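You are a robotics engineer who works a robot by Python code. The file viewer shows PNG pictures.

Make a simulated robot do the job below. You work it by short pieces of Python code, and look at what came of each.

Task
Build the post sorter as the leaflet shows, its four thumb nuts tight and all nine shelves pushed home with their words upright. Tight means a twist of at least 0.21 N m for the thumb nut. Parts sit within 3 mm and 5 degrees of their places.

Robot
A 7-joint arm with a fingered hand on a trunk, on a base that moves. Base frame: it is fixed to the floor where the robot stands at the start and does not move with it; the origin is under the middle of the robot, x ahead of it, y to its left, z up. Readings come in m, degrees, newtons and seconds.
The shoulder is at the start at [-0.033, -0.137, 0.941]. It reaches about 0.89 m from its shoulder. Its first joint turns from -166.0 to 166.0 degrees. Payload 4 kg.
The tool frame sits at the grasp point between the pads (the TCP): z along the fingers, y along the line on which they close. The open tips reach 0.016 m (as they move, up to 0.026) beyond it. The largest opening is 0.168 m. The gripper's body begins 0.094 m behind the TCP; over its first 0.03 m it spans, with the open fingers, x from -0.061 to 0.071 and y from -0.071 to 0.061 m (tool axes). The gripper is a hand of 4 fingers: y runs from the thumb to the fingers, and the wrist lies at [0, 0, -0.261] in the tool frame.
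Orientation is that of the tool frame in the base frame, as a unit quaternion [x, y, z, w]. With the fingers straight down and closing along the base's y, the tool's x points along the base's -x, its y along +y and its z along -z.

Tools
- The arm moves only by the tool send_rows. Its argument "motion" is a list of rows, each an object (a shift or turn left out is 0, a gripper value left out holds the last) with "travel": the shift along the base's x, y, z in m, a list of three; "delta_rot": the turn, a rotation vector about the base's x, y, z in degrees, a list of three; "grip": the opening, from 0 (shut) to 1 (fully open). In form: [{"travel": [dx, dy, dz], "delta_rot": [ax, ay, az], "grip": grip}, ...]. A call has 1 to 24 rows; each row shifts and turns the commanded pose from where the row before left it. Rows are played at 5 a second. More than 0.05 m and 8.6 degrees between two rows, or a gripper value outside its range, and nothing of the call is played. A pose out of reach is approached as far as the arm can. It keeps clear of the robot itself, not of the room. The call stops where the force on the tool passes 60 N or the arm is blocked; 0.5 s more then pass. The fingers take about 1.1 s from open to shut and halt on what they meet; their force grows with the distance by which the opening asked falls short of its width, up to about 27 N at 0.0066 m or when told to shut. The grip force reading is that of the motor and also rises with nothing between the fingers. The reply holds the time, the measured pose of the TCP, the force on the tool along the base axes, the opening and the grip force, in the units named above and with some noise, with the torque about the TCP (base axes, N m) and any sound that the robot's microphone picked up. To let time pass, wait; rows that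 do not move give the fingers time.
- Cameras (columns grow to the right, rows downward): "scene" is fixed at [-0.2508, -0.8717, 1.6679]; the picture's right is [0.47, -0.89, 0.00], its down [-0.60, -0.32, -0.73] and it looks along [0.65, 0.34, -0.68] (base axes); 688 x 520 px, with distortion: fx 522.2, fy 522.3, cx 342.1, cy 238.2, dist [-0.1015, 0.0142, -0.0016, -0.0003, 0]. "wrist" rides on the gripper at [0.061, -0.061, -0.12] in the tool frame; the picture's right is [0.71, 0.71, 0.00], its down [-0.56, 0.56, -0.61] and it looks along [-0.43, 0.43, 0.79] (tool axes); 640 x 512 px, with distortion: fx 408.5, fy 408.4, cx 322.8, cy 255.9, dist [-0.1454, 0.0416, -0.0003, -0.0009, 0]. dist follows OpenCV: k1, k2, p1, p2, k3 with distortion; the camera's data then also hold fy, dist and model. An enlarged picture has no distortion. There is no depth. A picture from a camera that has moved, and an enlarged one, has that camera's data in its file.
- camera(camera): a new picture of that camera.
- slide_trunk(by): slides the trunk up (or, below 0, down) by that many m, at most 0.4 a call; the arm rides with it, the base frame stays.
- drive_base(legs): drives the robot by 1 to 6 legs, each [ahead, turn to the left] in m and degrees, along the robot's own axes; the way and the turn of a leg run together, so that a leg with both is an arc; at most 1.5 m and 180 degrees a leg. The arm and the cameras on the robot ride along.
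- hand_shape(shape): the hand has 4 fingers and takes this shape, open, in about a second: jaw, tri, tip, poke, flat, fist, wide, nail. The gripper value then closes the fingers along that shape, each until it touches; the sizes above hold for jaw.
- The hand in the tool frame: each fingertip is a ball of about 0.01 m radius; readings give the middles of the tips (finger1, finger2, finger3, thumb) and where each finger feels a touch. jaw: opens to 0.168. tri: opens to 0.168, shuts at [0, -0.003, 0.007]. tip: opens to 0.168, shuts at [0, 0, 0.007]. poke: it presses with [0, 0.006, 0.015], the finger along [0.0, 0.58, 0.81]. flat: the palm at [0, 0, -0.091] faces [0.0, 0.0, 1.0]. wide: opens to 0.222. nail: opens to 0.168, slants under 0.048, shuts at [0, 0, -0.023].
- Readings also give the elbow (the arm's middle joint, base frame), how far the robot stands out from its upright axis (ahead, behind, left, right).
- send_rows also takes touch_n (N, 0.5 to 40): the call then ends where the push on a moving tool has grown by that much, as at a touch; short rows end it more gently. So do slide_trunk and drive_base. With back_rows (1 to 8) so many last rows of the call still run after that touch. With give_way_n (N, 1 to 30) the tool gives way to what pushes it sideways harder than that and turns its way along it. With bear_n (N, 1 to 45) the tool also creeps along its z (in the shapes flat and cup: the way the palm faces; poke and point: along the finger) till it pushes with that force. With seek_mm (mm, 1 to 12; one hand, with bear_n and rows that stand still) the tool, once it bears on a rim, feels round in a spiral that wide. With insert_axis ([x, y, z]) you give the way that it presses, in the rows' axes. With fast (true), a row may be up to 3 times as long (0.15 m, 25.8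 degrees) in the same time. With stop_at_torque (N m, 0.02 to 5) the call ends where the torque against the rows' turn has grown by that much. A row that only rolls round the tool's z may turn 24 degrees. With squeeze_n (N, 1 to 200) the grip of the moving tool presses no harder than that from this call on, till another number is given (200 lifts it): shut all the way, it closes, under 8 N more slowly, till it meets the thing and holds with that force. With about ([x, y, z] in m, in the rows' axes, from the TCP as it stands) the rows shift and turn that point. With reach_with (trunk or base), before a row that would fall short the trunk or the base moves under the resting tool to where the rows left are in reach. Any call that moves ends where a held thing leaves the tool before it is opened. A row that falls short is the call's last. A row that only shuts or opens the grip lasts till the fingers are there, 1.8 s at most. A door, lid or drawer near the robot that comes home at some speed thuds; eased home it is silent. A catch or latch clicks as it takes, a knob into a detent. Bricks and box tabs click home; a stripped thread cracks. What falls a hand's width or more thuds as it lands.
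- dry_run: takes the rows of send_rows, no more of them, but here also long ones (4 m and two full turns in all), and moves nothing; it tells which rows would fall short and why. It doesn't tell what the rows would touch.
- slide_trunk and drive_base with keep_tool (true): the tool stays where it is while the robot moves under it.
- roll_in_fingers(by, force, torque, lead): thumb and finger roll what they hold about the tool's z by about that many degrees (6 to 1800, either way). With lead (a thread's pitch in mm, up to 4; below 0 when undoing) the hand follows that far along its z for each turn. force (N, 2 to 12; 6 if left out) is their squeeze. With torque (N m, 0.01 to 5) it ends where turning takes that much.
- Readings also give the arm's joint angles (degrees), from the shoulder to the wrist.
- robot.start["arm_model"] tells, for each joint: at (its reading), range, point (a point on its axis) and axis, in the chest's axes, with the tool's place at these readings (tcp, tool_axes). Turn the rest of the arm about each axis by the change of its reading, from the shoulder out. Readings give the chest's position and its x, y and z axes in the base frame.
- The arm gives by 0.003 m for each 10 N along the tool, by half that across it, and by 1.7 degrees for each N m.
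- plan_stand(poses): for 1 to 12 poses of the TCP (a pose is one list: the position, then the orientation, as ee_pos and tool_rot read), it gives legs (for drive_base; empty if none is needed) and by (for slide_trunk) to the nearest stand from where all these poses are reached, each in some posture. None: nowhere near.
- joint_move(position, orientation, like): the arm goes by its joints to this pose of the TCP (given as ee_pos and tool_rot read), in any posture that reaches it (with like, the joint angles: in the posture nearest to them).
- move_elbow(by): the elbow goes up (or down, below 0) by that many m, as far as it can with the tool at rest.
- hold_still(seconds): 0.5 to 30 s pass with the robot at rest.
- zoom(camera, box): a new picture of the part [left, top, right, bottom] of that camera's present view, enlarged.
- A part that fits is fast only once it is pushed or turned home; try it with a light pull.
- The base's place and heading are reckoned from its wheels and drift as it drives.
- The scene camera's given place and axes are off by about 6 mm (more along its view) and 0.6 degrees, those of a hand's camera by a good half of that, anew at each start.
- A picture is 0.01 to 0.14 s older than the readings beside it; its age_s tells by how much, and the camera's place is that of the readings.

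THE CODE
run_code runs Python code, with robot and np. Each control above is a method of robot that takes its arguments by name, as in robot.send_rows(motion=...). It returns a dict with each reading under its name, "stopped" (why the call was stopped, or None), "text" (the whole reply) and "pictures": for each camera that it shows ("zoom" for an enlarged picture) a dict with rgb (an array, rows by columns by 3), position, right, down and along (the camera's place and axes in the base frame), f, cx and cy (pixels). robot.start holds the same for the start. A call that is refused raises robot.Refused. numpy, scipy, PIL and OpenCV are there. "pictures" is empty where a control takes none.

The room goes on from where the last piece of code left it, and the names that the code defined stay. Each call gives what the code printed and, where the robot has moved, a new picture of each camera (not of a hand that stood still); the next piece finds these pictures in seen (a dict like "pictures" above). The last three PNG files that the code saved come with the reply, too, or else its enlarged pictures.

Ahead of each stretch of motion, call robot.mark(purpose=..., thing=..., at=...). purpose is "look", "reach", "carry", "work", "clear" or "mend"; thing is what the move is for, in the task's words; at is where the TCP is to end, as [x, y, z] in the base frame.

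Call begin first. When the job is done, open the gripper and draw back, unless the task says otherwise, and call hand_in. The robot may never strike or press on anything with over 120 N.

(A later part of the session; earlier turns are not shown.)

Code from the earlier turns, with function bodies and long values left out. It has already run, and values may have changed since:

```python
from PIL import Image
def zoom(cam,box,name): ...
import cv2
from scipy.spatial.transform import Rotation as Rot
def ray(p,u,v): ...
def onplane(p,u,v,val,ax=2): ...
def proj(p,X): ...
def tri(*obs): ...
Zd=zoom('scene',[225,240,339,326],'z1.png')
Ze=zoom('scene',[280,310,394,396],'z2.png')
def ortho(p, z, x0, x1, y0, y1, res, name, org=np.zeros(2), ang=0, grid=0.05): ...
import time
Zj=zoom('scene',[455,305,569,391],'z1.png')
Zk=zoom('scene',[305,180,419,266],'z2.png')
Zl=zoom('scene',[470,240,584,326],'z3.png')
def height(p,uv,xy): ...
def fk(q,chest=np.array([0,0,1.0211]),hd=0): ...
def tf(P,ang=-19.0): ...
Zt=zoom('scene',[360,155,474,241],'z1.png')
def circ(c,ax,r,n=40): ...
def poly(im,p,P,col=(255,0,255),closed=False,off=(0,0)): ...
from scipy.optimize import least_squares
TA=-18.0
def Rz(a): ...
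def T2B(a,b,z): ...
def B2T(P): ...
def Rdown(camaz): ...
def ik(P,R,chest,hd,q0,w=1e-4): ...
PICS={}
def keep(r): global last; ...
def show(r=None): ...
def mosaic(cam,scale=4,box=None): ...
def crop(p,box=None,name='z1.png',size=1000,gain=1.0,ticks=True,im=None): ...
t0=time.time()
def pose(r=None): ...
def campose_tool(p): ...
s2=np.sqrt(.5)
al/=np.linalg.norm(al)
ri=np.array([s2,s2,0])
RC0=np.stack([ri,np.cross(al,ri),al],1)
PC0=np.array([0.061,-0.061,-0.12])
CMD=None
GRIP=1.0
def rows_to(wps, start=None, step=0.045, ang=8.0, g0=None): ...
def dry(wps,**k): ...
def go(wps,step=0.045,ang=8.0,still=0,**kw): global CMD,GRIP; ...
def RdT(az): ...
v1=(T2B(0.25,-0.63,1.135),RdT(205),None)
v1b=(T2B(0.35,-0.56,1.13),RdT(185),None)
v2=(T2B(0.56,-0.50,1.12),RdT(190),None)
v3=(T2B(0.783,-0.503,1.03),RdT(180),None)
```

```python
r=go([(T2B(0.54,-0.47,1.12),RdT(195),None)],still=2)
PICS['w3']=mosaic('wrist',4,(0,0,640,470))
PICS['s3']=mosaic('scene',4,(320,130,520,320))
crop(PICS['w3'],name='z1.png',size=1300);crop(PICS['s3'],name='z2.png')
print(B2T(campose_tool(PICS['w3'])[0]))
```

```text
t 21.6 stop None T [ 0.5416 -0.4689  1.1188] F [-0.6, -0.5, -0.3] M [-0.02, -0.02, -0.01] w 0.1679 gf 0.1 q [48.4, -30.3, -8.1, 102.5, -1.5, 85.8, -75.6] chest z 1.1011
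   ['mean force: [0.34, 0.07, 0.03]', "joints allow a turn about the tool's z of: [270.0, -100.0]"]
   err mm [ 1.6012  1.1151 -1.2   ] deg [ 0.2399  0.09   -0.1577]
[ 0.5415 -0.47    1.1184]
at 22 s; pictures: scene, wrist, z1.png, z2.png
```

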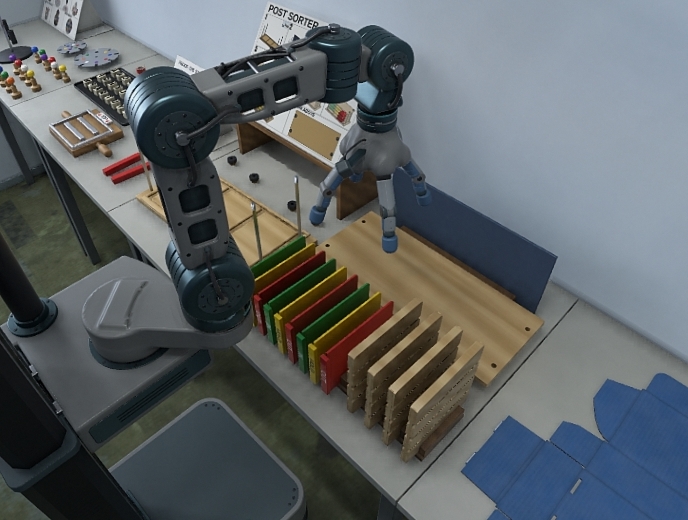

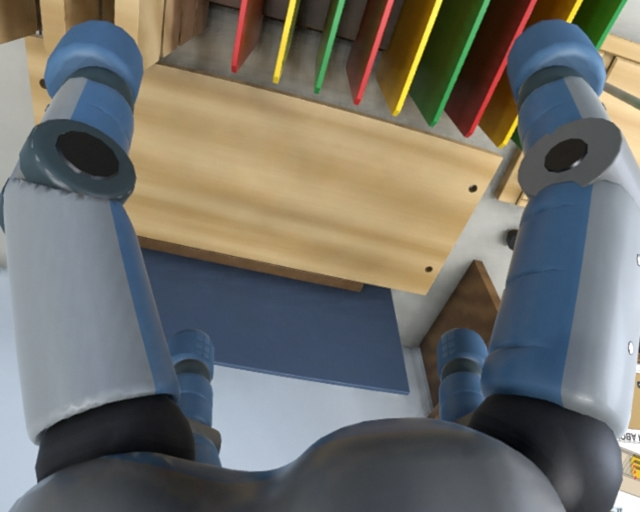

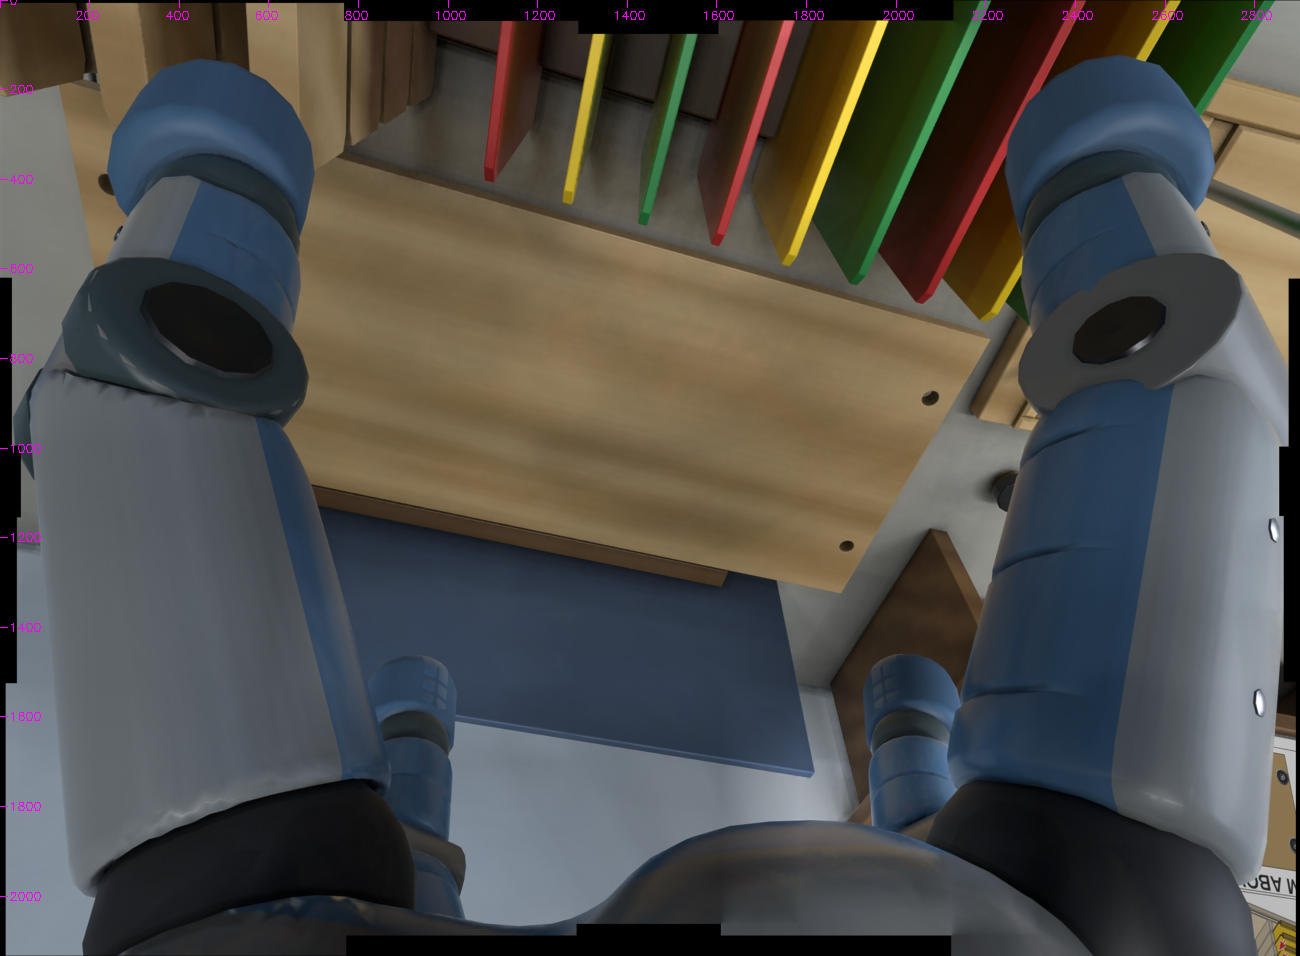

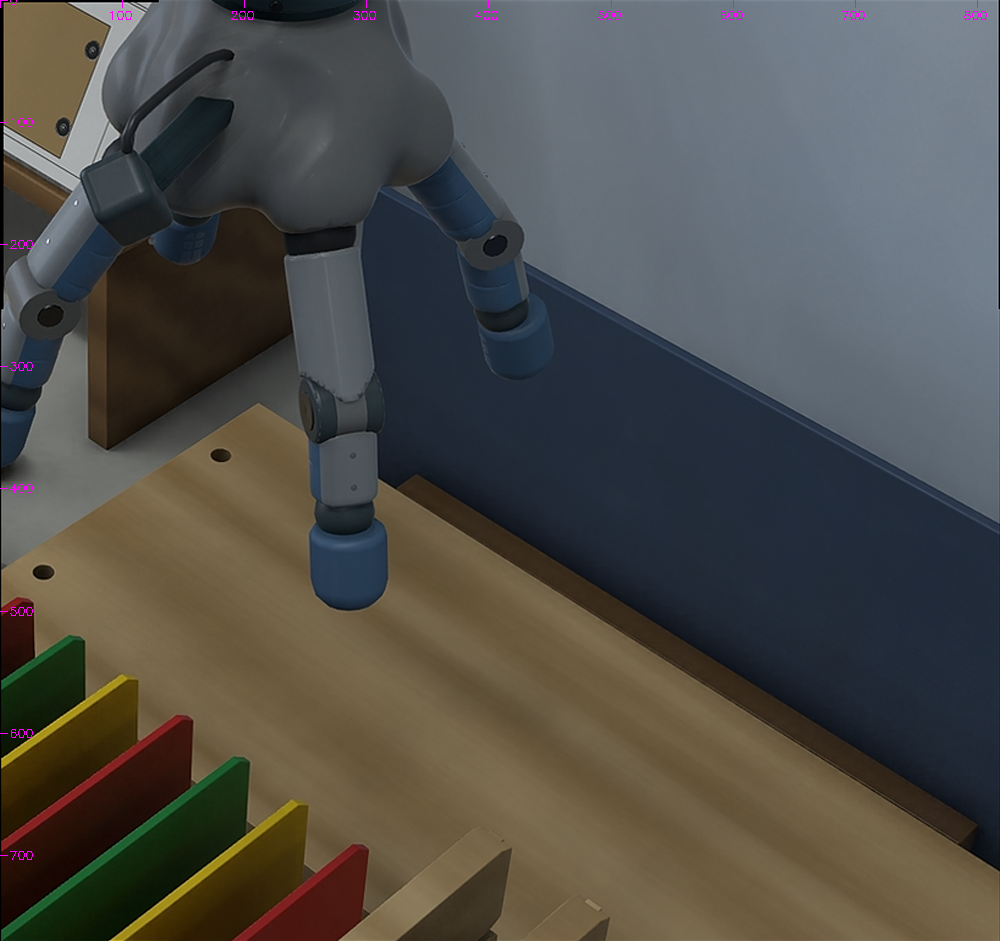

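```python
def sheet(items,name='z1.png',half=30,mag=4,cols=5,gain=1.3):
    S=2*half*mag;n=len(items);rows=(n+cols-1)//cols;out=np.zeros((rows*S,cols*S,3),np.uint8)
    for i,(lab,v,u0,v0) in enumerate(items):
        p=PICS[v] if isinstance(v,str) else v;M=np.array([[mag,0,S/2-u0*mag],[0,mag,S/2-v0*mag]],float)
        c=cv2.warpAffine(p['rgb'],M,(S,S),flags=cv2.INTER_CUBIC);c=(255*(c/255.)**(1/gain)).astype(np.uint8).copy()
        h=S//2
        for k in range(-half//10*10+10,half,10):
            if k: cv2.circle(c,(h+k*mag,h),1,(255,0,255),-1);cv2.circle(c,(h,h+k*mag),1,(255,0,255),-1)
        cv2.drawMarker(c,(h,h),(0,255,255),cv2.MARKER_CROSS,9,1)
        cv2.putText(c,'%s %s %.0f,%.0f'%(lab,v if isinstance(v,str) else '',u0,v0),(2,12),0,0.42,(255,255,255),1);cv2.rectangle(c,(0,0),(S-1,S-1),(0,0,0),1)
        out[i//cols*S:(i//cols+1)*S,i%cols*S:(i%cols+1)*S]=c
    Image.fromarray(out).save(name)
def conv(p,q,u,v):
    o,d=ray(p,u,v);return tuple(proj(q,np.array(q['position'])+d)[0])
s1=PICS['s1'];k3=PICS['w3']['rgb'].shape[1]/1300;k1=1561/1000;k2=PICS['w2']['rgb'].shape[1]/1000
OBS=[('hFL','s1',*conv(Zk,s1,137,393)),('hFL','w3',930*k3,398*k3),
('hBL','s1',*conv(Zk,s1,353,250)),('hBL','w3',846*k3,546*k3),('hBL','w1',389*k1,833*k1),
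('tBL','s1',*conv(Zk,s1,401,186)),('tBL','w3',841*k3,593*k3),('tBL','w1',369*k1,860*k1),
('pTL','s1',*conv(Zt,s1,204,70)),('pTL','w3',813*k3,772*k3),
('hoL','s1',*conv(Zk,s1,593,272)),('hoL','w3',722*k3,586*k3),('hoL','w2',691*k2,716*k2),
('hoR','s1',*conv(Zl,s1,275,330)),('hoR','w2',304*k2,695*k2),
('leg','s1',*conv(Zk,s1,215,243)),('leg','w3',931*k3,529*k3),('leg','w1',473*k1,816*k1),
('b9R','s1',*conv(Ze,s1,282,306)),('b9R','w1',402*k1,487*k1),('b9R','w2',1053,398),
('b9L','s1',*conv(Ze,s1,246,275)),('b9L','w1',424*k1,506*k1),('b9L','w2',1132,403),
('b4L','s1',*conv(Zd,s1,236,390)),('b4L','w1',655*k1,661*k1),
('b6L','s1',*conv(Ze,s1,38,90)),('b6L','w1',569*k1,604*k1),('b6L','w2',1596,449),
('b1L','s1',*conv(Zd,s1,60,234))]
sheet(OBS,cols=6,half=25)
```

```text
at 22 s; pictures: z1.png
```

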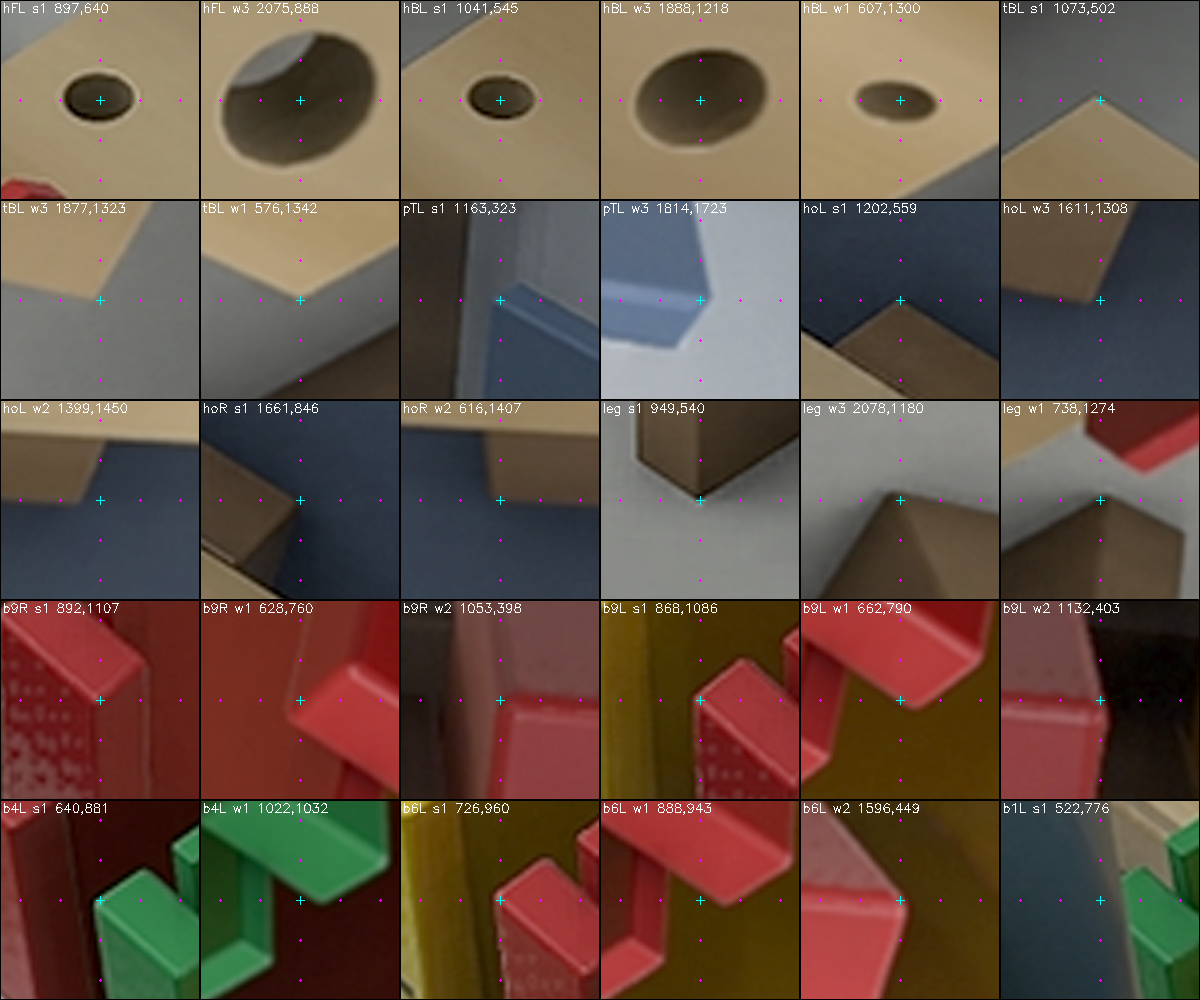

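```python
OBS=[('hFL','s1',897,639.3),('hFL','w3',2074.7,887.7),('hBL','s1',1041.3,544.3),('hBL','w3',1888.3,1217.3),('hBL','w1',606,1300.2),
('tBL','s1',1072.5,501),('tBL','w3',1876,1322.5),('tBL','w1',576,1341.5),('pTL','s1',1162.5,322.5),('pTL','w3',1816.5,1722.5),
('hoL','s1',1202,559),('hoL','w3',1609,1309),('hoL','w2',1394,1451),('hoR','s1',1660.5,846.5),('hoR','w2',614,1407),
('leg','s1',949,539.5),('leg','w3',2075.5,1178),('leg','w1',739,1273),('b9R','s1',892,1107),('b9R','w1',641,752),('b9R','w2',1055,399),
('b9L','s1',867,1086),('b9L','w1',682,780),('b9L','w2',1133,404),('b4L','s1',639,881),('b4L','w1',1044,1022),('b6L','s1',725.5,959.5),('b6L','w1',911,934),('b6L','w2',1597,450)]
def Rc_of(p):
    R=np.stack([p['right'],p['down'],p['along']],1);u,_,vt=np.linalg.svd(R);return u@vt
def corr(p,x):
    # x: shift (m) and turn (rad) in the camera's own axes
    R=Rc_of(p);q=dict(p);q['position']=np.array(p['position'])+R@x[:3];R=R@Rot.from_rotvec(x[3:6]).as_matrix()
    q['right'],q['down'],q['along']=R.T;return q
from scipy.spatial import ConvexHull
from scipy.ndimage import map_coordinates,gaussian_filter
DIRS=np.array([[1,0,0],[0,1,0],[-1,0,0],[0,-1,0.]])
def cap_pts(i,cp,r=0.0935,z=0.007,ang=19):
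    rc,s1_,e=cp[:3];s0=-0.008
    ax=DIRS[i]*np.sin(np.radians(ang))+np.array([0,0,np.cos(np.radians(ang))]);c=DIRS[i]*r+[0,0,z]
    out=[circ(c+ax*s0,ax,rc,49)]
    for t in np.radians([0,22,45,67,90]): out.append(circ(c+ax*(s1_-e+e*np.sin(t)),ax,rc-e+e*np.cos(t),49))
    return np.vstack(out),c,ax
def toolcam(p,x):
    q=dict(p);q['position']=PC0;q['right'],q['down'],q['along']=RC0.T;return corr(q,x)
cp=np.array([0.012,0.0095,0.005])
im=PICS['w3']['rgb'].copy();q=toolcam(PICS['w3'],np.zeros(6))
for i in range(4):
    uv=proj(q,cap_pts(i,cp)[0]);h=ConvexHull(uv);cv2.polylines(im,[uv[h.vertices].astype(np.int32)],True,(255,0,255),2)
a=crop(PICS['w3'],(150,50,800,700),None,500,im=im);b=crop(PICS['w3'],(2150,50,2800,700),None,500,im=im);c=crop(PICS['w3'],(750,1380,1100,1730),None,500,im=im);d=crop(PICS['w3'],(1850,1380,2200,1730),None,500,im=im)
Image.fromarray(np.vstack([np.hstack([a,b]),np.hstack([c,d])])).save('z1.png')
```

```text
at 22 s; pictures: z1.png
```

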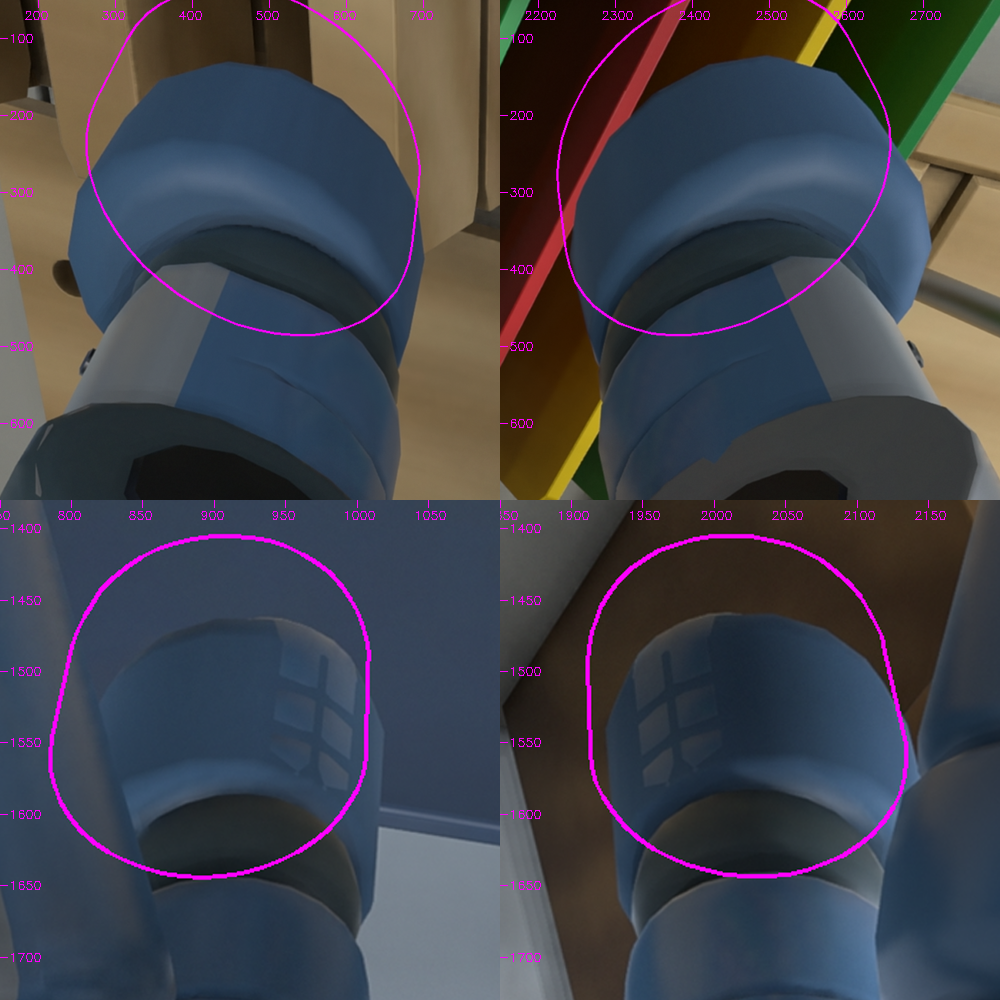

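```python
SIL={3:np.array([150,50])+1.3*np.array([(230,62),(165,82),(115,127),(77,195),(68,255),(80,295),(290,72),(345,100),(392,152),(418,215),(424,260),(410,325)]),
0:np.array([2150,50])+1.3*np.array([(265,56),(205,68),(150,100),(105,150),(77,210),(72,255),(85,310),(335,72),(385,122),(420,185),(432,245),(420,295)]),
2:np.array([750,1380])+0.7*np.array([(260,117),(200,122),(145,148),(100,205),(320,135),(362,180),(384,232),(378,350)]),
1:np.array([1850,1380])+0.7*np.array([(235,113),(185,125),(140,160),(108,225),(112,330),(295,118),(350,145),(398,200),(415,250)])}
def cap_pts(i,cp,r=0.0932,z=0.0068):
    rc,s1_,e,s0,ang=cp
    ax=DIRS[i]*np.sin(np.radians(ang))+np.array([0,0,np.cos(np.radians(ang))]);c=DIRS[i]*r+[0,0,z]
    out=[circ(c+ax*s0,ax,rc,49),circ(c+ax*(s0-0.002),ax,rc-0.001,49)]
    for t in np.radians([0,22,45,67,90]): out.append(circ(c+ax*(s1_-e+e*np.sin(t)),ax,rc-e+e*np.cos(t),49))
    return np.vstack(out)
def hulld(uv,pts):
    eq=ConvexHull(uv).equations;return (pts@eq[:,:2].T+eq[:,2]).max(1)
# scene silhouettes: show first
def tipsheet(vs,xs,cp,name='z1.png'):
    items=[]
    for v,wv in vs:
        P,R=campose_tool(PICS[wv]);p=corr(PICS[v],xs);im=p['rgb'].copy();cs=[]
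        for i in range(4):
            uv=proj(p,cap_pts(i,cp)@R.T+P);h=ConvexHull(uv);cv2.polylines(im,[np.round(uv[h.vertices]*16).astype(np.int32)],True,(255,0,255),1,cv2.LINE_AA,4);cs.append(uv.mean(0))
        p['rgb']=im
        items+=[(v+str(i),p,*np.round(c)) for i,c in enumerate(cs) if i!=1]
    sheet(items,name,half=80,mag=2,cols=3)
cp=np.array([0.012,0.008,0.006,-0.01,19])
tipsheet([('s1','w1'),('s2','w2'),('s3','w3')],np.zeros(6),cp)
```

```text
at 22 s; pictures: z1.png
```

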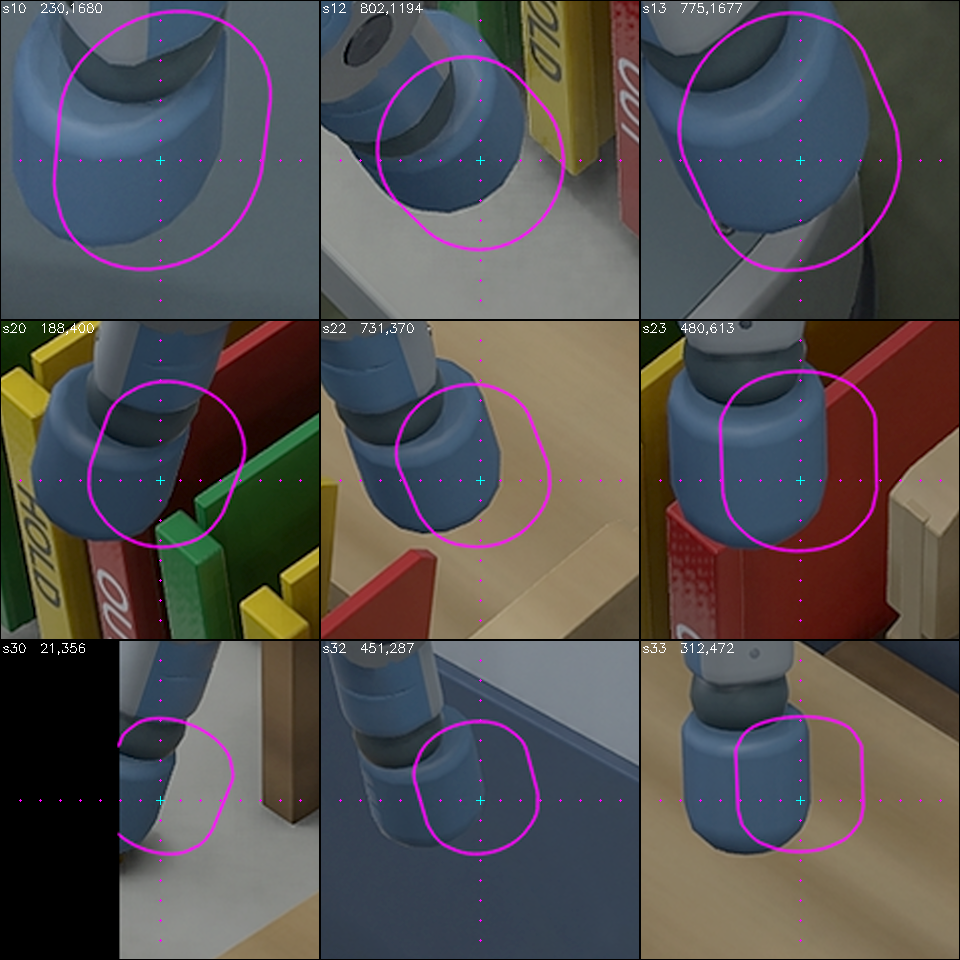

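```python
TIPOBS=[]
for v,wv,i,du,dv in [('s1','w1',0,-21,-12),('s1','w1',2,-19,-18),('s1','w1',3,-16,-18),('s2','w2',0,-28,-4),('s2','w2',2,-25,-7),('s2','w2',3,-25,-3),('s3','w3',2,-26,-4),('s3','w3',3,-27,0)]:
    P,R=campose_tool(PICS[wv]);X=cap_pts(i,cp).mean(0);uv=proj(PICS[v],X@R.T+P)[0]+[du,dv];TIPOBS.append((v,wv,X,uv))
def bundle(OBS,verbose=True,extra=None):
    names=sorted({o[0] for o in OBS});wv=sorted({o[1] for o in OBS if o[1][0]=='w'}|{t[1] for t in TIPOBS})
    X0=np.array([tri(*[(PICS[v],u,w) for n,v,u,w in OBS if n==nm])[0] for nm in names])
    def unpack(x):
        return x[:6],x[6:12],x[12:17],{v:x[17+6*i:23+6*i] for i,v in enumerate(wv)},dict(zip(names,x[17+6*len(wv):].reshape(-1,3)))
    def f(x):
        xs,xw,c,dv,X=unpack(x);cams={v:(corr(corr(PICS[v],dv[v]),xw) if v[0]=='w' else corr(PICS[v],xs)) for v in {o[1] for o in OBS}|{t[0] for t in TIPOBS}}
        res=[(proj(cams[v],X[n])[0]-[u,w])/1.0 for n,v,u,w in OBS]
        for v,w_,Xt,uv in TIPOBS:
            P,R=campose_tool(corr(PICS[w_],dv[w_]));res.append((proj(cams[v],Xt@R.T+P)[0]-uv)/2.5)
        q=toolcam(PICS['w3'],xw)
        for i,pts in SIL.items(): res.append(hulld(proj(q,cap_pts(i,c)),pts)/(6 if i in(0,3) else 4))
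        res+=[xs[:3]/0.01,xs[3:]/0.012,xw[:3]/0.003,xw[3:]/0.005,(c-[0.012,0.008,0.006,-0.01,19])/[0.001,0.002,0.003,0.003,4]]
        res+=[np.r_[d[:3]/0.0006,d[3:]/0.002] for d in dv.values()]
        if extra: res.append(extra(X))
        return np.concatenate(res)
    x0=np.r_[np.zeros(12),0.012,0.008,0.006,-0.01,19,np.zeros(6*len(wv)),X0.ravel()]
    sc=np.full(len(x0),0.001);sc[16]=1
    s=least_squares(f,x0,x_scale=sc,loss='soft_l1',f_scale=2)
    xs,xw,c,dv,X=unpack(s.x);sd=np.sqrt(np.diag(np.linalg.inv(s.jac.T@s.jac)))
    if verbose:
        print('cost',s.cost,'\nxs',xs,'\nxw',xw,'sd',sd[6:12],'\ncap',c)
        for v in wv:print(v,dv[v]*1000)
        rr=s.fun[:2*len(OBS)].reshape(-1,2)
        for i,n in enumerate(names): print(n,B2T(X[n]),(sd[17+6*len(wv)+3*i:][:3]*1000).round(1),[ (o[1],r_.round(1).tolist()) for o,r_ in zip(OBS,rr) if o[0]==n and np.abs(r_).max()>1.2])
        print('tips',s.fun[2*len(OBS):][:2*len(TIPOBS)].round(1))
    return xs,xw,c,dv,X
XS,XW,CP,DV,XP=bundle(OBS)
```

```text
cost 18.14452670633104 
xs [-0.0005  0.0064 -0.0014  0.0056  0.0129  0.0059] 
xw [-0.0011 -0.0057  0.0007 -0.0044 -0.0004  0.0036] sd [0.0004 0.0008 0.0004 0.0022 0.0023 0.0015] 
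cap [ 0.012   0.0086  0.0079 -0.0145 16.4856]
w1 [-0.4065  1.038   0.1874 -0.0321 -0.7137 -0.9259]
w2 [ 0.0327 -0.5959 -0.2458 -0.0341  1.1463  0.2402]
w3 [-0.173  -0.3268 -0.0095 -0.2841 -0.2475  0.7447]
b4L [ 0.3639 -0.3744  0.9269] [1.9 1.5 2.4] []
b6L [ 0.3621 -0.4372  0.9285] [1.2 1.  2. ] []
b9L [ 0.361  -0.5287  0.9281] [1.  0.8 1.7] []
b9R [ 0.3614 -0.5435  0.9276] [0.9 0.7 1.6] []
hBL [ 0.7337 -0.2825  0.8484] [2.9 1.6 2.8] []
hFL [ 0.6161 -0.2807  0.8473] [2.3 1.7 3.1] []
hoL [ 0.8049 -0.3488  0.8337] [3.1 1.3 2.7] []
hoR [ 0.7994 -0.6654  0.8344] [2.3 1.4 2.3] []
leg [ 0.7348 -0.203   0.8028] [3.3 2.1 3.2] []
pTL [ 0.8081 -0.3008  0.9804] [4.8 1.5 3.3] []
tBL [ 0.776  -0.2683  0.8487] [3.5 1.7 3. ] []
tips [ 0.7  0.7 -0.4  1.9 -0.2  0.2  0.8  0.  -0.6 -0.2  0.3 -1.9 -0.7  0.   0.4 -2.1]
at 22 s; pictures: none, as the robot has not moved
```

```python
def cal(v):
    p=PICS[v] if isinstance(v,str) else v
    if isinstance(v,str) and v[0]=='w': return corr(corr(p,DV[v]) if v in DV else p,XW)
    return corr(p,XS)
print('panel TR',B2T(onplane(corr(Zl,XS),517,107,0.981)),'TL',B2T(onplane(corr(Zt,XS),204,70,0.981)))
C=np.array(last['chest position']);hd=last['robot x, y, heading'][2]
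print(fk(np.array(last['joint angles']),C,hd)[0]-pose()[0])
for b in (-0.507,-0.48,-0.45):
  for z in (0.97,1.0,1.03,1.06):
    q,e=ik(T2B(0.808,b,z),RdT(180),C,hd,np.array([20,0,50,40,0,90,0.]));print(b,z,q.round(0),round(e,4))
dry([(T2B(0.75,-0.5,1.05),RdT(180),None),(T2B(0.808,-0.507,1.02),RdT(180),None),(T2B(0.808,-0.507,0.975),RdT(180),None),(T2B(0.808,-0.507,1.02),RdT(180),None)])
```

```text
panel TR [ 0.803  -0.7135  0.981 ] TL [ 0.8078 -0.3014  0.981 ]
[0.002  0.0012 0.0002]
-0.507 0.97 [ 24.  -1.  61.  29. -21.  90. -47.] 0.0
-0.507 1.0 [ 23.  -2.  64.  19.   0.  98. -65.] 0.0
-0.507 1.03 [ 22.  -0.  62.  15.   0. 101. -65.] 0.0057
-0.507 1.06 [ 22.  -0.  59.  15.   0. 103. -65.] 0.0126
-0.48 0.97 [ 27. -10.  54.  42.  -0.  84. -61.] 0.0
-0.48 1.0 [ 27. -10.  56.  33.   0.  91. -61.] 0.0
-0.48 1.03 [ 19.  -0.  62.  15.   0. 103. -63.] 0.0004
-0.48 1.06 [ 19.  -0.  59.  15.   0. 104. -63.] 0.0074
-0.45 0.97 [ 28. -14.  51.  47.  -0.  82. -57.] 0.0
-0.45 1.0 [ 23.  -4.  54.  36. -28.  90. -35.] 0.0
-0.45 1.03 [ 23.  -8.  53.  33.   0.  95. -59.] 0.0
-0.45 1.06 [ 17.  -0.  59.  15.   0. 106. -61.] 0.0022
dry: would fall short: row 3, 5 (row 3: the arm can't take that pose from this posture; short by 0.009 m and 0.0 degrees; no clear posture reaches the last pose from here; it does with the base 0.1 m ahead and 0.0 to the left; it does with the tool turned by [-5.0, -14.0, 0.0] degrees about the base axes; with reach_with the robot looks for a place from which the rows are in reach)
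at 22 s; pictures: scene, wrist
```

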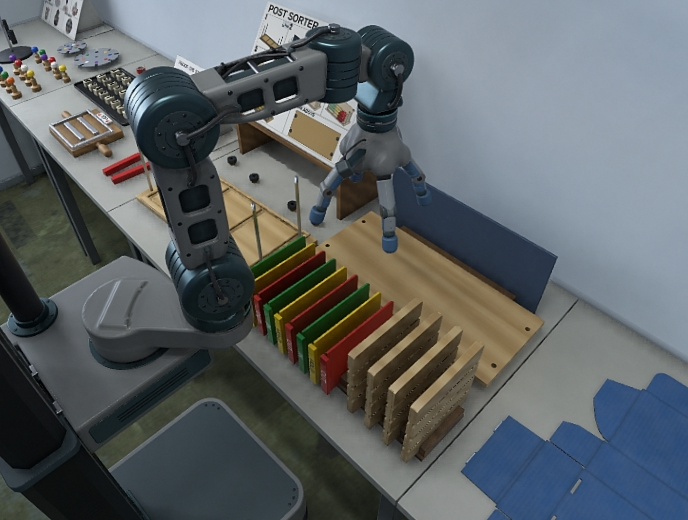

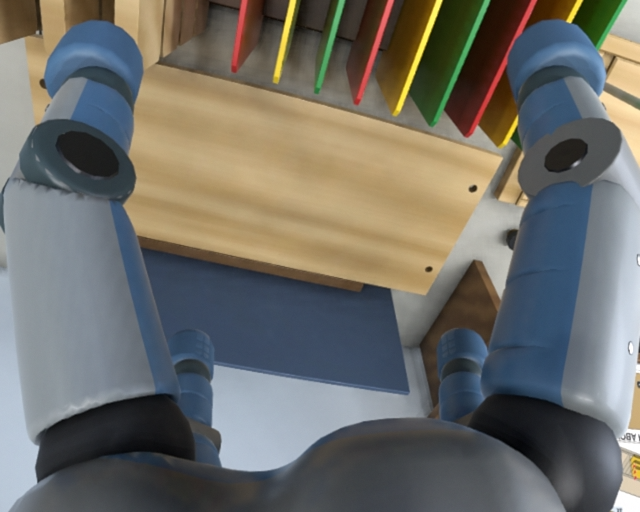

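```python
def RT(ax,deg):
    v=Rz(TA)@np.array(ax,float);return Rot.from_rotvec(v/np.linalg.norm(v)*np.radians(deg)).as_matrix()
Rp=RT([0,0,1],-0.67)@RT([1,0,0],-15)@RdT(180)
print(B2T(Rp[:,2]))
w=[(T2B(0.72,-0.50,1.06),Rp,0.6),(T2B(0.805,-0.505,1.025),Rp,0.4)]
dry(w+[(T2B(0.807,-0.505,0.945),Rp,0.4),(T2B(0.807,-0.505,1.01),Rp,0.4),(T2B(0.66,-0.45,1.01),Rp,0.4),(T2B(0.66,0,1.01),Rp,0.4),(T2B(0.59,0,0.96),Rp,0.4)])
r=go(w,still=2)
PICS['w4']=mosaic('wrist',4,(0,0,640,400))
PICS['s4']=mosaic('scene',4,(380,120,580,320))
crop(PICS['w4'],name='z1.png',size=1300);crop(PICS['s4'],name='z2.png')
print(B2T(campose_tool(PICS['w4'])[0]),last['fingertips'])
```

```text
[-0.003  -0.2588 -0.9659]
dry: would fall short: row 2, 3, 4 (row 2: the arm can't take that pose from this posture; short by 0.081 m and 0.0 degrees; another posture of the arm reaches the last pose; with reach_with the robot looks for a place from which the rows are in reach)
t 23.4 stop None T [ 0.7331 -0.5001  1.0522] F [-0.4, 0.3, 0.1] M [-0.01, -0.03, -0.02] w 0.0839 gf 0.0 q [14.4, -5.2, 37.4, 56.8, 67.4, 74.0, -119.6] chest z 1.1007
   ["out of reach, approached as far as the arm can: row 6 (row 6: the arm can't take that pose from this posture; short by 0.018 m and 0.0 degrees)", "joints allow a turn about the tool's z of: [300.0, -50.0]"]
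   err mm [-71.8699   4.8716  27.2   ] deg [0.1472 0.0888 0.2842]
[ 0.7329 -0.5012  1.0537] [[0.0512, -0.0002, 0.0066], [0.0009, 0.0518, 0.0063], [-0.0511, 0.0005, 0.0058], [0.0009, -0.0512, 0.0068]]
at 24 s; pictures: scene, wrist, z1.png, z2.png
```

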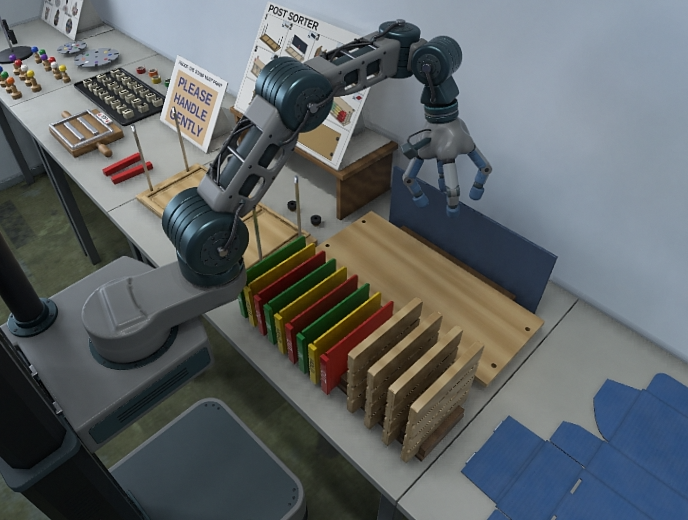

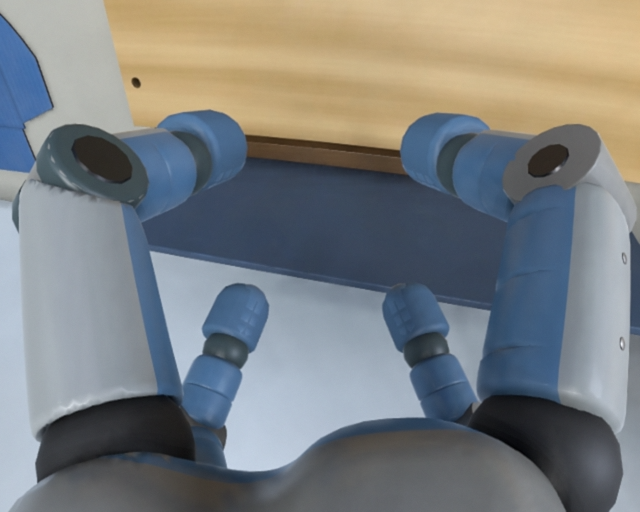

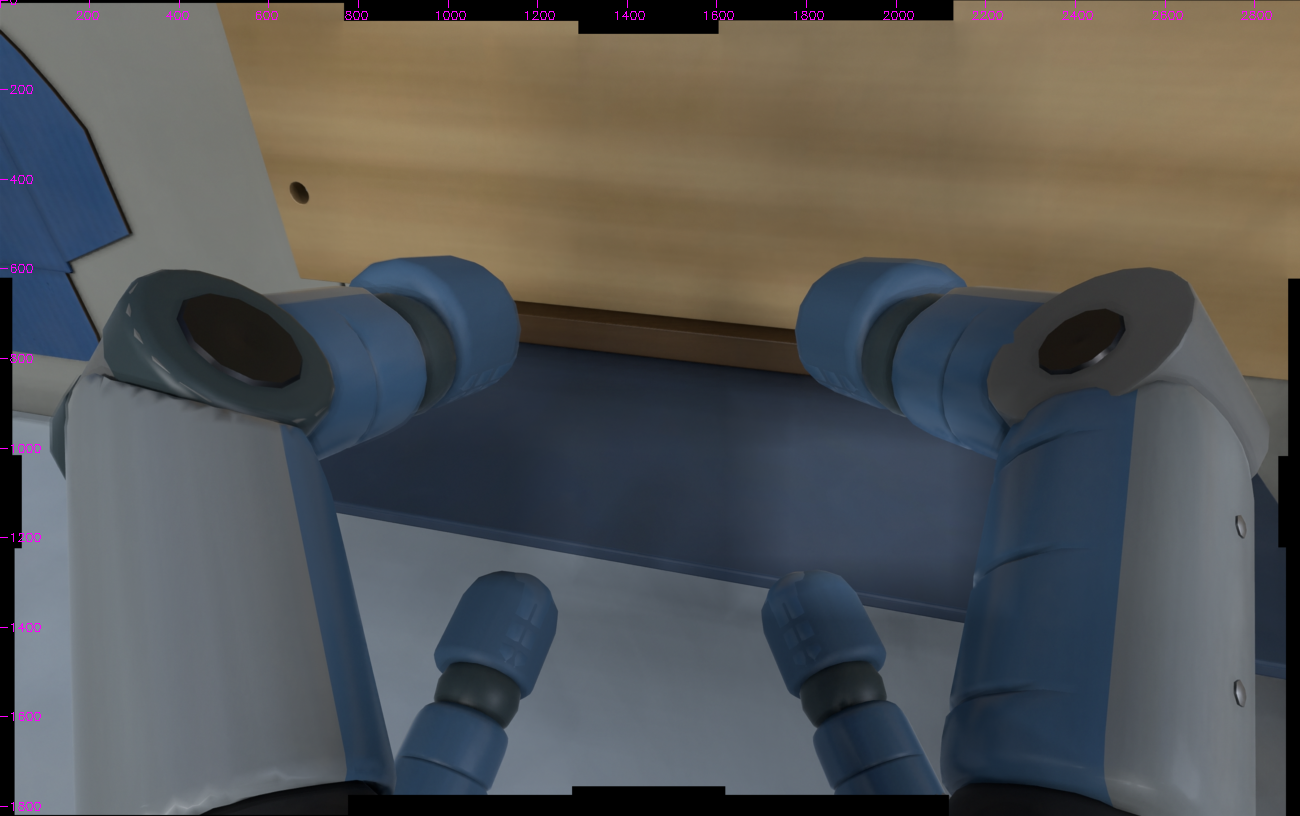

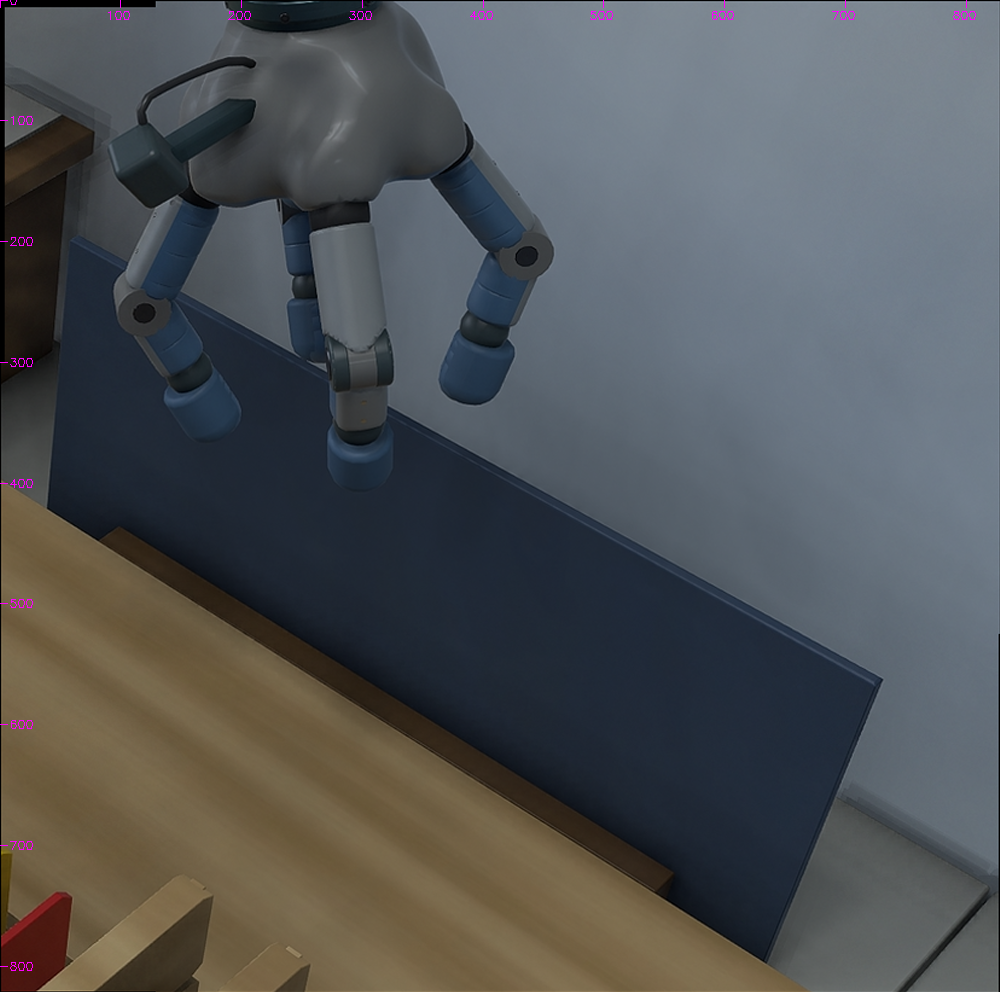

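```python
k4=PICS['w4']['rgb'].shape[1]/1300
O2=[('hBR','w4',299*k4,193*k4),('hBR','s1',*conv(Zj,s1,428,144)),('tBR','w4',300*k4,278*k4),('tBR','s1',*conv(Zj,s1,531,100)),('card','w4',131*k4,234*k4),('pe1','w4',400*k4,518*k4),('pe2','w4',900*k4,606*k4)]
sheet(O2,cols=4)
Rp=RT([0,0,1],-0.67)@RdT(180)
def chk(wps,step=0.2,ang=30):
    rows,_,_=rows_to(wps,step=step,ang=ang);t=robot.dry_run(motion=rows[:24])['text'].split('\n')[0]
    if 'every row is in reach' not in t: print('DRY:',t)
    return 'every row is in reach' in t
for b in (-0.505,-0.49,-0.475):
    print(b,chk([(T2B(0.745,b,1.03),Rp,0.5),(T2B(0.785,b,1.008),Rp,0.5),(T2B(0.807,b,0.985),Rp,0.4),(T2B(0.807,b,0.945),Rp,0.4),(T2B(0.807,b,0.99),Rp,0.4),(T2B(0.76,b,1.01),Rp,0.4),(T2B(0.66,-0.45,1.01),Rp,0.4),(T2B(0.66,0,1.01),Rp,0.4),(T2B(0.59,0,0.96),Rp,0.4)]))
```

```text
-0.505 True
-0.49 True
-0.475 True
at 24 s; pictures: scene, wrist, z1.png
```

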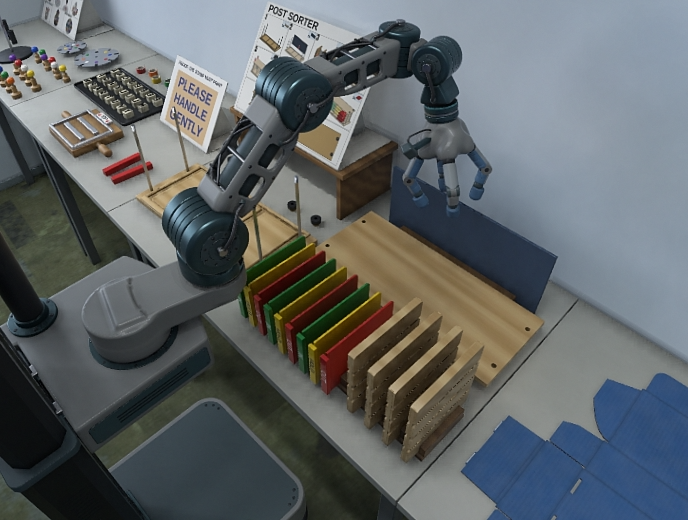

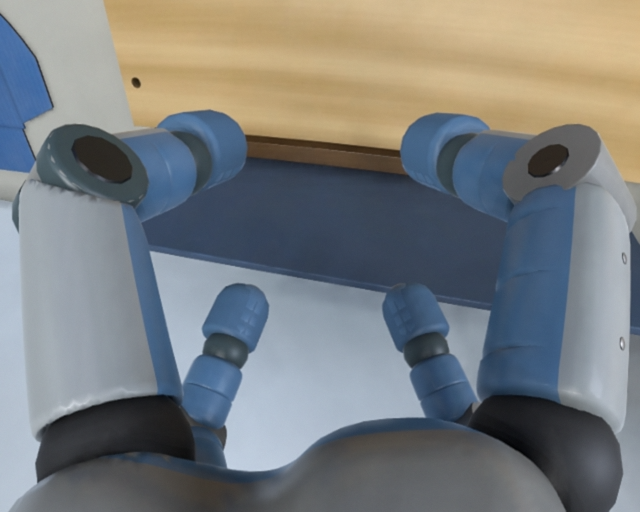

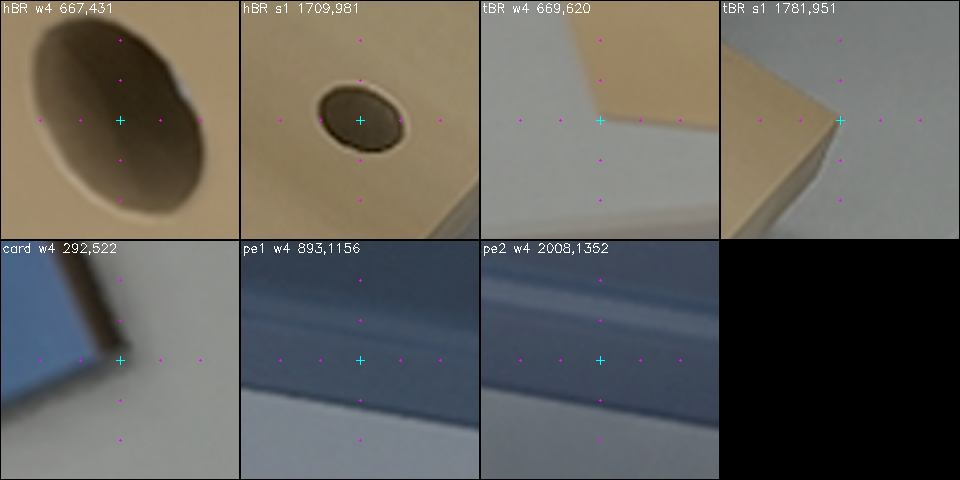

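```python
OBS+=[('hBR','w4',666.3,430),('hBR','s1',1709.3,980.7),('tBR','w4',669,619),('tBR','s1',1781,951)]
XS,XW,CP,DV,XP=bundle(OBS)
def planeof(p,uv1,uv2):
    o,d1=ray(p,*uv1);_,d2=ray(p,*uv2);n=np.cross(d1,d2);return o,n/np.linalg.norm(n)
def hit(p,uv,pl):
    o,d=ray(p,*uv);return o+d*np.dot(pl[0]-o,pl[1])/np.dot(d,pl[1])
plb=planeof(cal('w4'),(893,1168),(2008,1363));plf=planeof(cal('w4'),(893,1145),(2008,1339))
print('back edge',B2T(hit(corr(Zl,XS),(523,101),plb)),B2T(hit(corr(Zt,XS),(210,65),plb)))
print('front edge',B2T(hit(corr(Zl,XS),(517,107),plf)),B2T(hit(corr(Zt,XS),(204,70),plf)))
for z in (0.98,0.985): print([B2T(onplane(cal('w4'),u,v,z)) for u,v in((893,1145),(893,1168),(2008,1339),(2008,1363))])
```

```text
cost 22.25658835952472 
xs [-0.0021  0.0051 -0.0031  0.0046  0.0153  0.0029] 
xw [-0.0009 -0.0061  0.0008 -0.005  -0.0016  0.0034] sd [0.0004 0.0008 0.0004 0.0022 0.0023 0.0015] 
cap [ 0.012   0.0088  0.0075 -0.014  16.5343]
w1 [-0.4977  0.8349  0.0683  0.2984 -1.3058 -1.2716]
w2 [ 0.0118 -0.3446 -0.1682 -1.5821  0.6174 -0.2285]
w3 [-0.3175  0.0335 -0.0374 -1.8082 -1.113   0.3864]
w4 [ 0.3111 -0.565  -0.0559  2.5968  1.1604  1.6325]
b4L [ 0.3646 -0.3746  0.926 ] [1.9 1.5 2.4] []
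b6L [ 0.3632 -0.4371  0.9272] [1.2 1.1 2. ] []
b9L [ 0.3621 -0.5289  0.9269] [0.9 0.7 1.6] []
b9R [ 0.3625 -0.5438  0.9264] [0.9 0.7 1.6] []
hBL [ 0.7358 -0.2825  0.8475] [2.9 1.6 2.8] []
hBR [ 0.7315 -0.7324  0.8474] [1.3 1.2 1.7] []
hFL [ 0.6177 -0.2807  0.8462] [2.2 1.7 3.1] []
hoL [ 0.8065 -0.3494  0.8339] [3.2 1.3 2.7] []
hoR [ 0.8022 -0.6664  0.8341] [2.2 1.3 2.4] []
leg [ 0.737  -0.2029  0.8016] [3.3 2.1 3.2] []
pTL [ 0.809  -0.3013  0.981 ] [4.8 1.4 3.3] []
tBL [ 0.7782 -0.2683  0.8478] [3.5 1.7 3. ] []
tBR [ 0.7739 -0.7478  0.8463] [1.4 1.3 1.7] []
tips [ 1.2  0.4 -0.5  2.3 -0.3  0.3  1.1 -0.2 -0.8 -0.1  0.3 -2.  -0.9  0.4  0.3 -1.8]
back edge [ 0.8048 -0.7153  0.9858] [ 0.8184 -0.297   0.9769]
front edge [ 0.7946 -0.7168  0.9913] [ 0.8133 -0.2982  0.9776]
[array([ 0.8062, -0.6201,  0.98  ]), array([ 0.8113, -0.6214,  0.98  ]), array([ 0.809 , -0.4401,  0.98  ]), array([ 0.8137, -0.4392,  0.98  ])]
[array([ 0.8018, -0.6161,  0.985 ]), array([ 0.8068, -0.6174,  0.985 ]), array([ 0.8045, -0.4409,  0.985 ]), array([ 0.809, -0.44 ,  0.985])]
at 24 s; pictures: none, as the robot has not moved
```

```python
b=-0.5
w=[(T2B(0.75,b,1.035),Rp,0.5),(T2B(0.789,b,1.012),Rp,0.5),(T2B(0.806,b,0.985),Rp,0.4,0.03),(T2B(0.807,b,0.945),Rp,0.25,0.025)]
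if chk(w): r=go(w,still=1)
PICS['w5']=mosaic('wrist',3,(100,0,540,400))
PICS['s5']=mosaic('scene',6,(420,160,520,260))
crop(PICS['w5'],name='z1.png');crop(PICS['s5'],name='z2.png',size=700,gain=1.4)
print(B2T(campose_tool(PICS['w5'])[0]),last['fingertips'])
```

```text
t 26.0 stop None T [ 0.7305 -0.4942  0.9768] F [0.2, -0.4, 0.0] M [-0.02, -0.01, 0.04] w 0.0418 gf 0.1 q [25.2, -3.2, 32.8, 77.1, 0.1, 70.1, -65.7] chest z 1.1008
   ["joints allow a turn about the tool's z of: [250.0, -110.0]"]
   err mm [-76.5442   5.8372  31.8   ] deg [-0.1113  0.0274  0.0722]
[ 0.7304 -0.4957  0.9777] [[0.0203, -0.0002, 0.002], [0.0, 0.0198, 0.0023], [-0.0196, -0.0007, 0.002], [0.0003, -0.024, 0.003]]
at 26 s; pictures: scene, wrist, z1.png, z2.png
```

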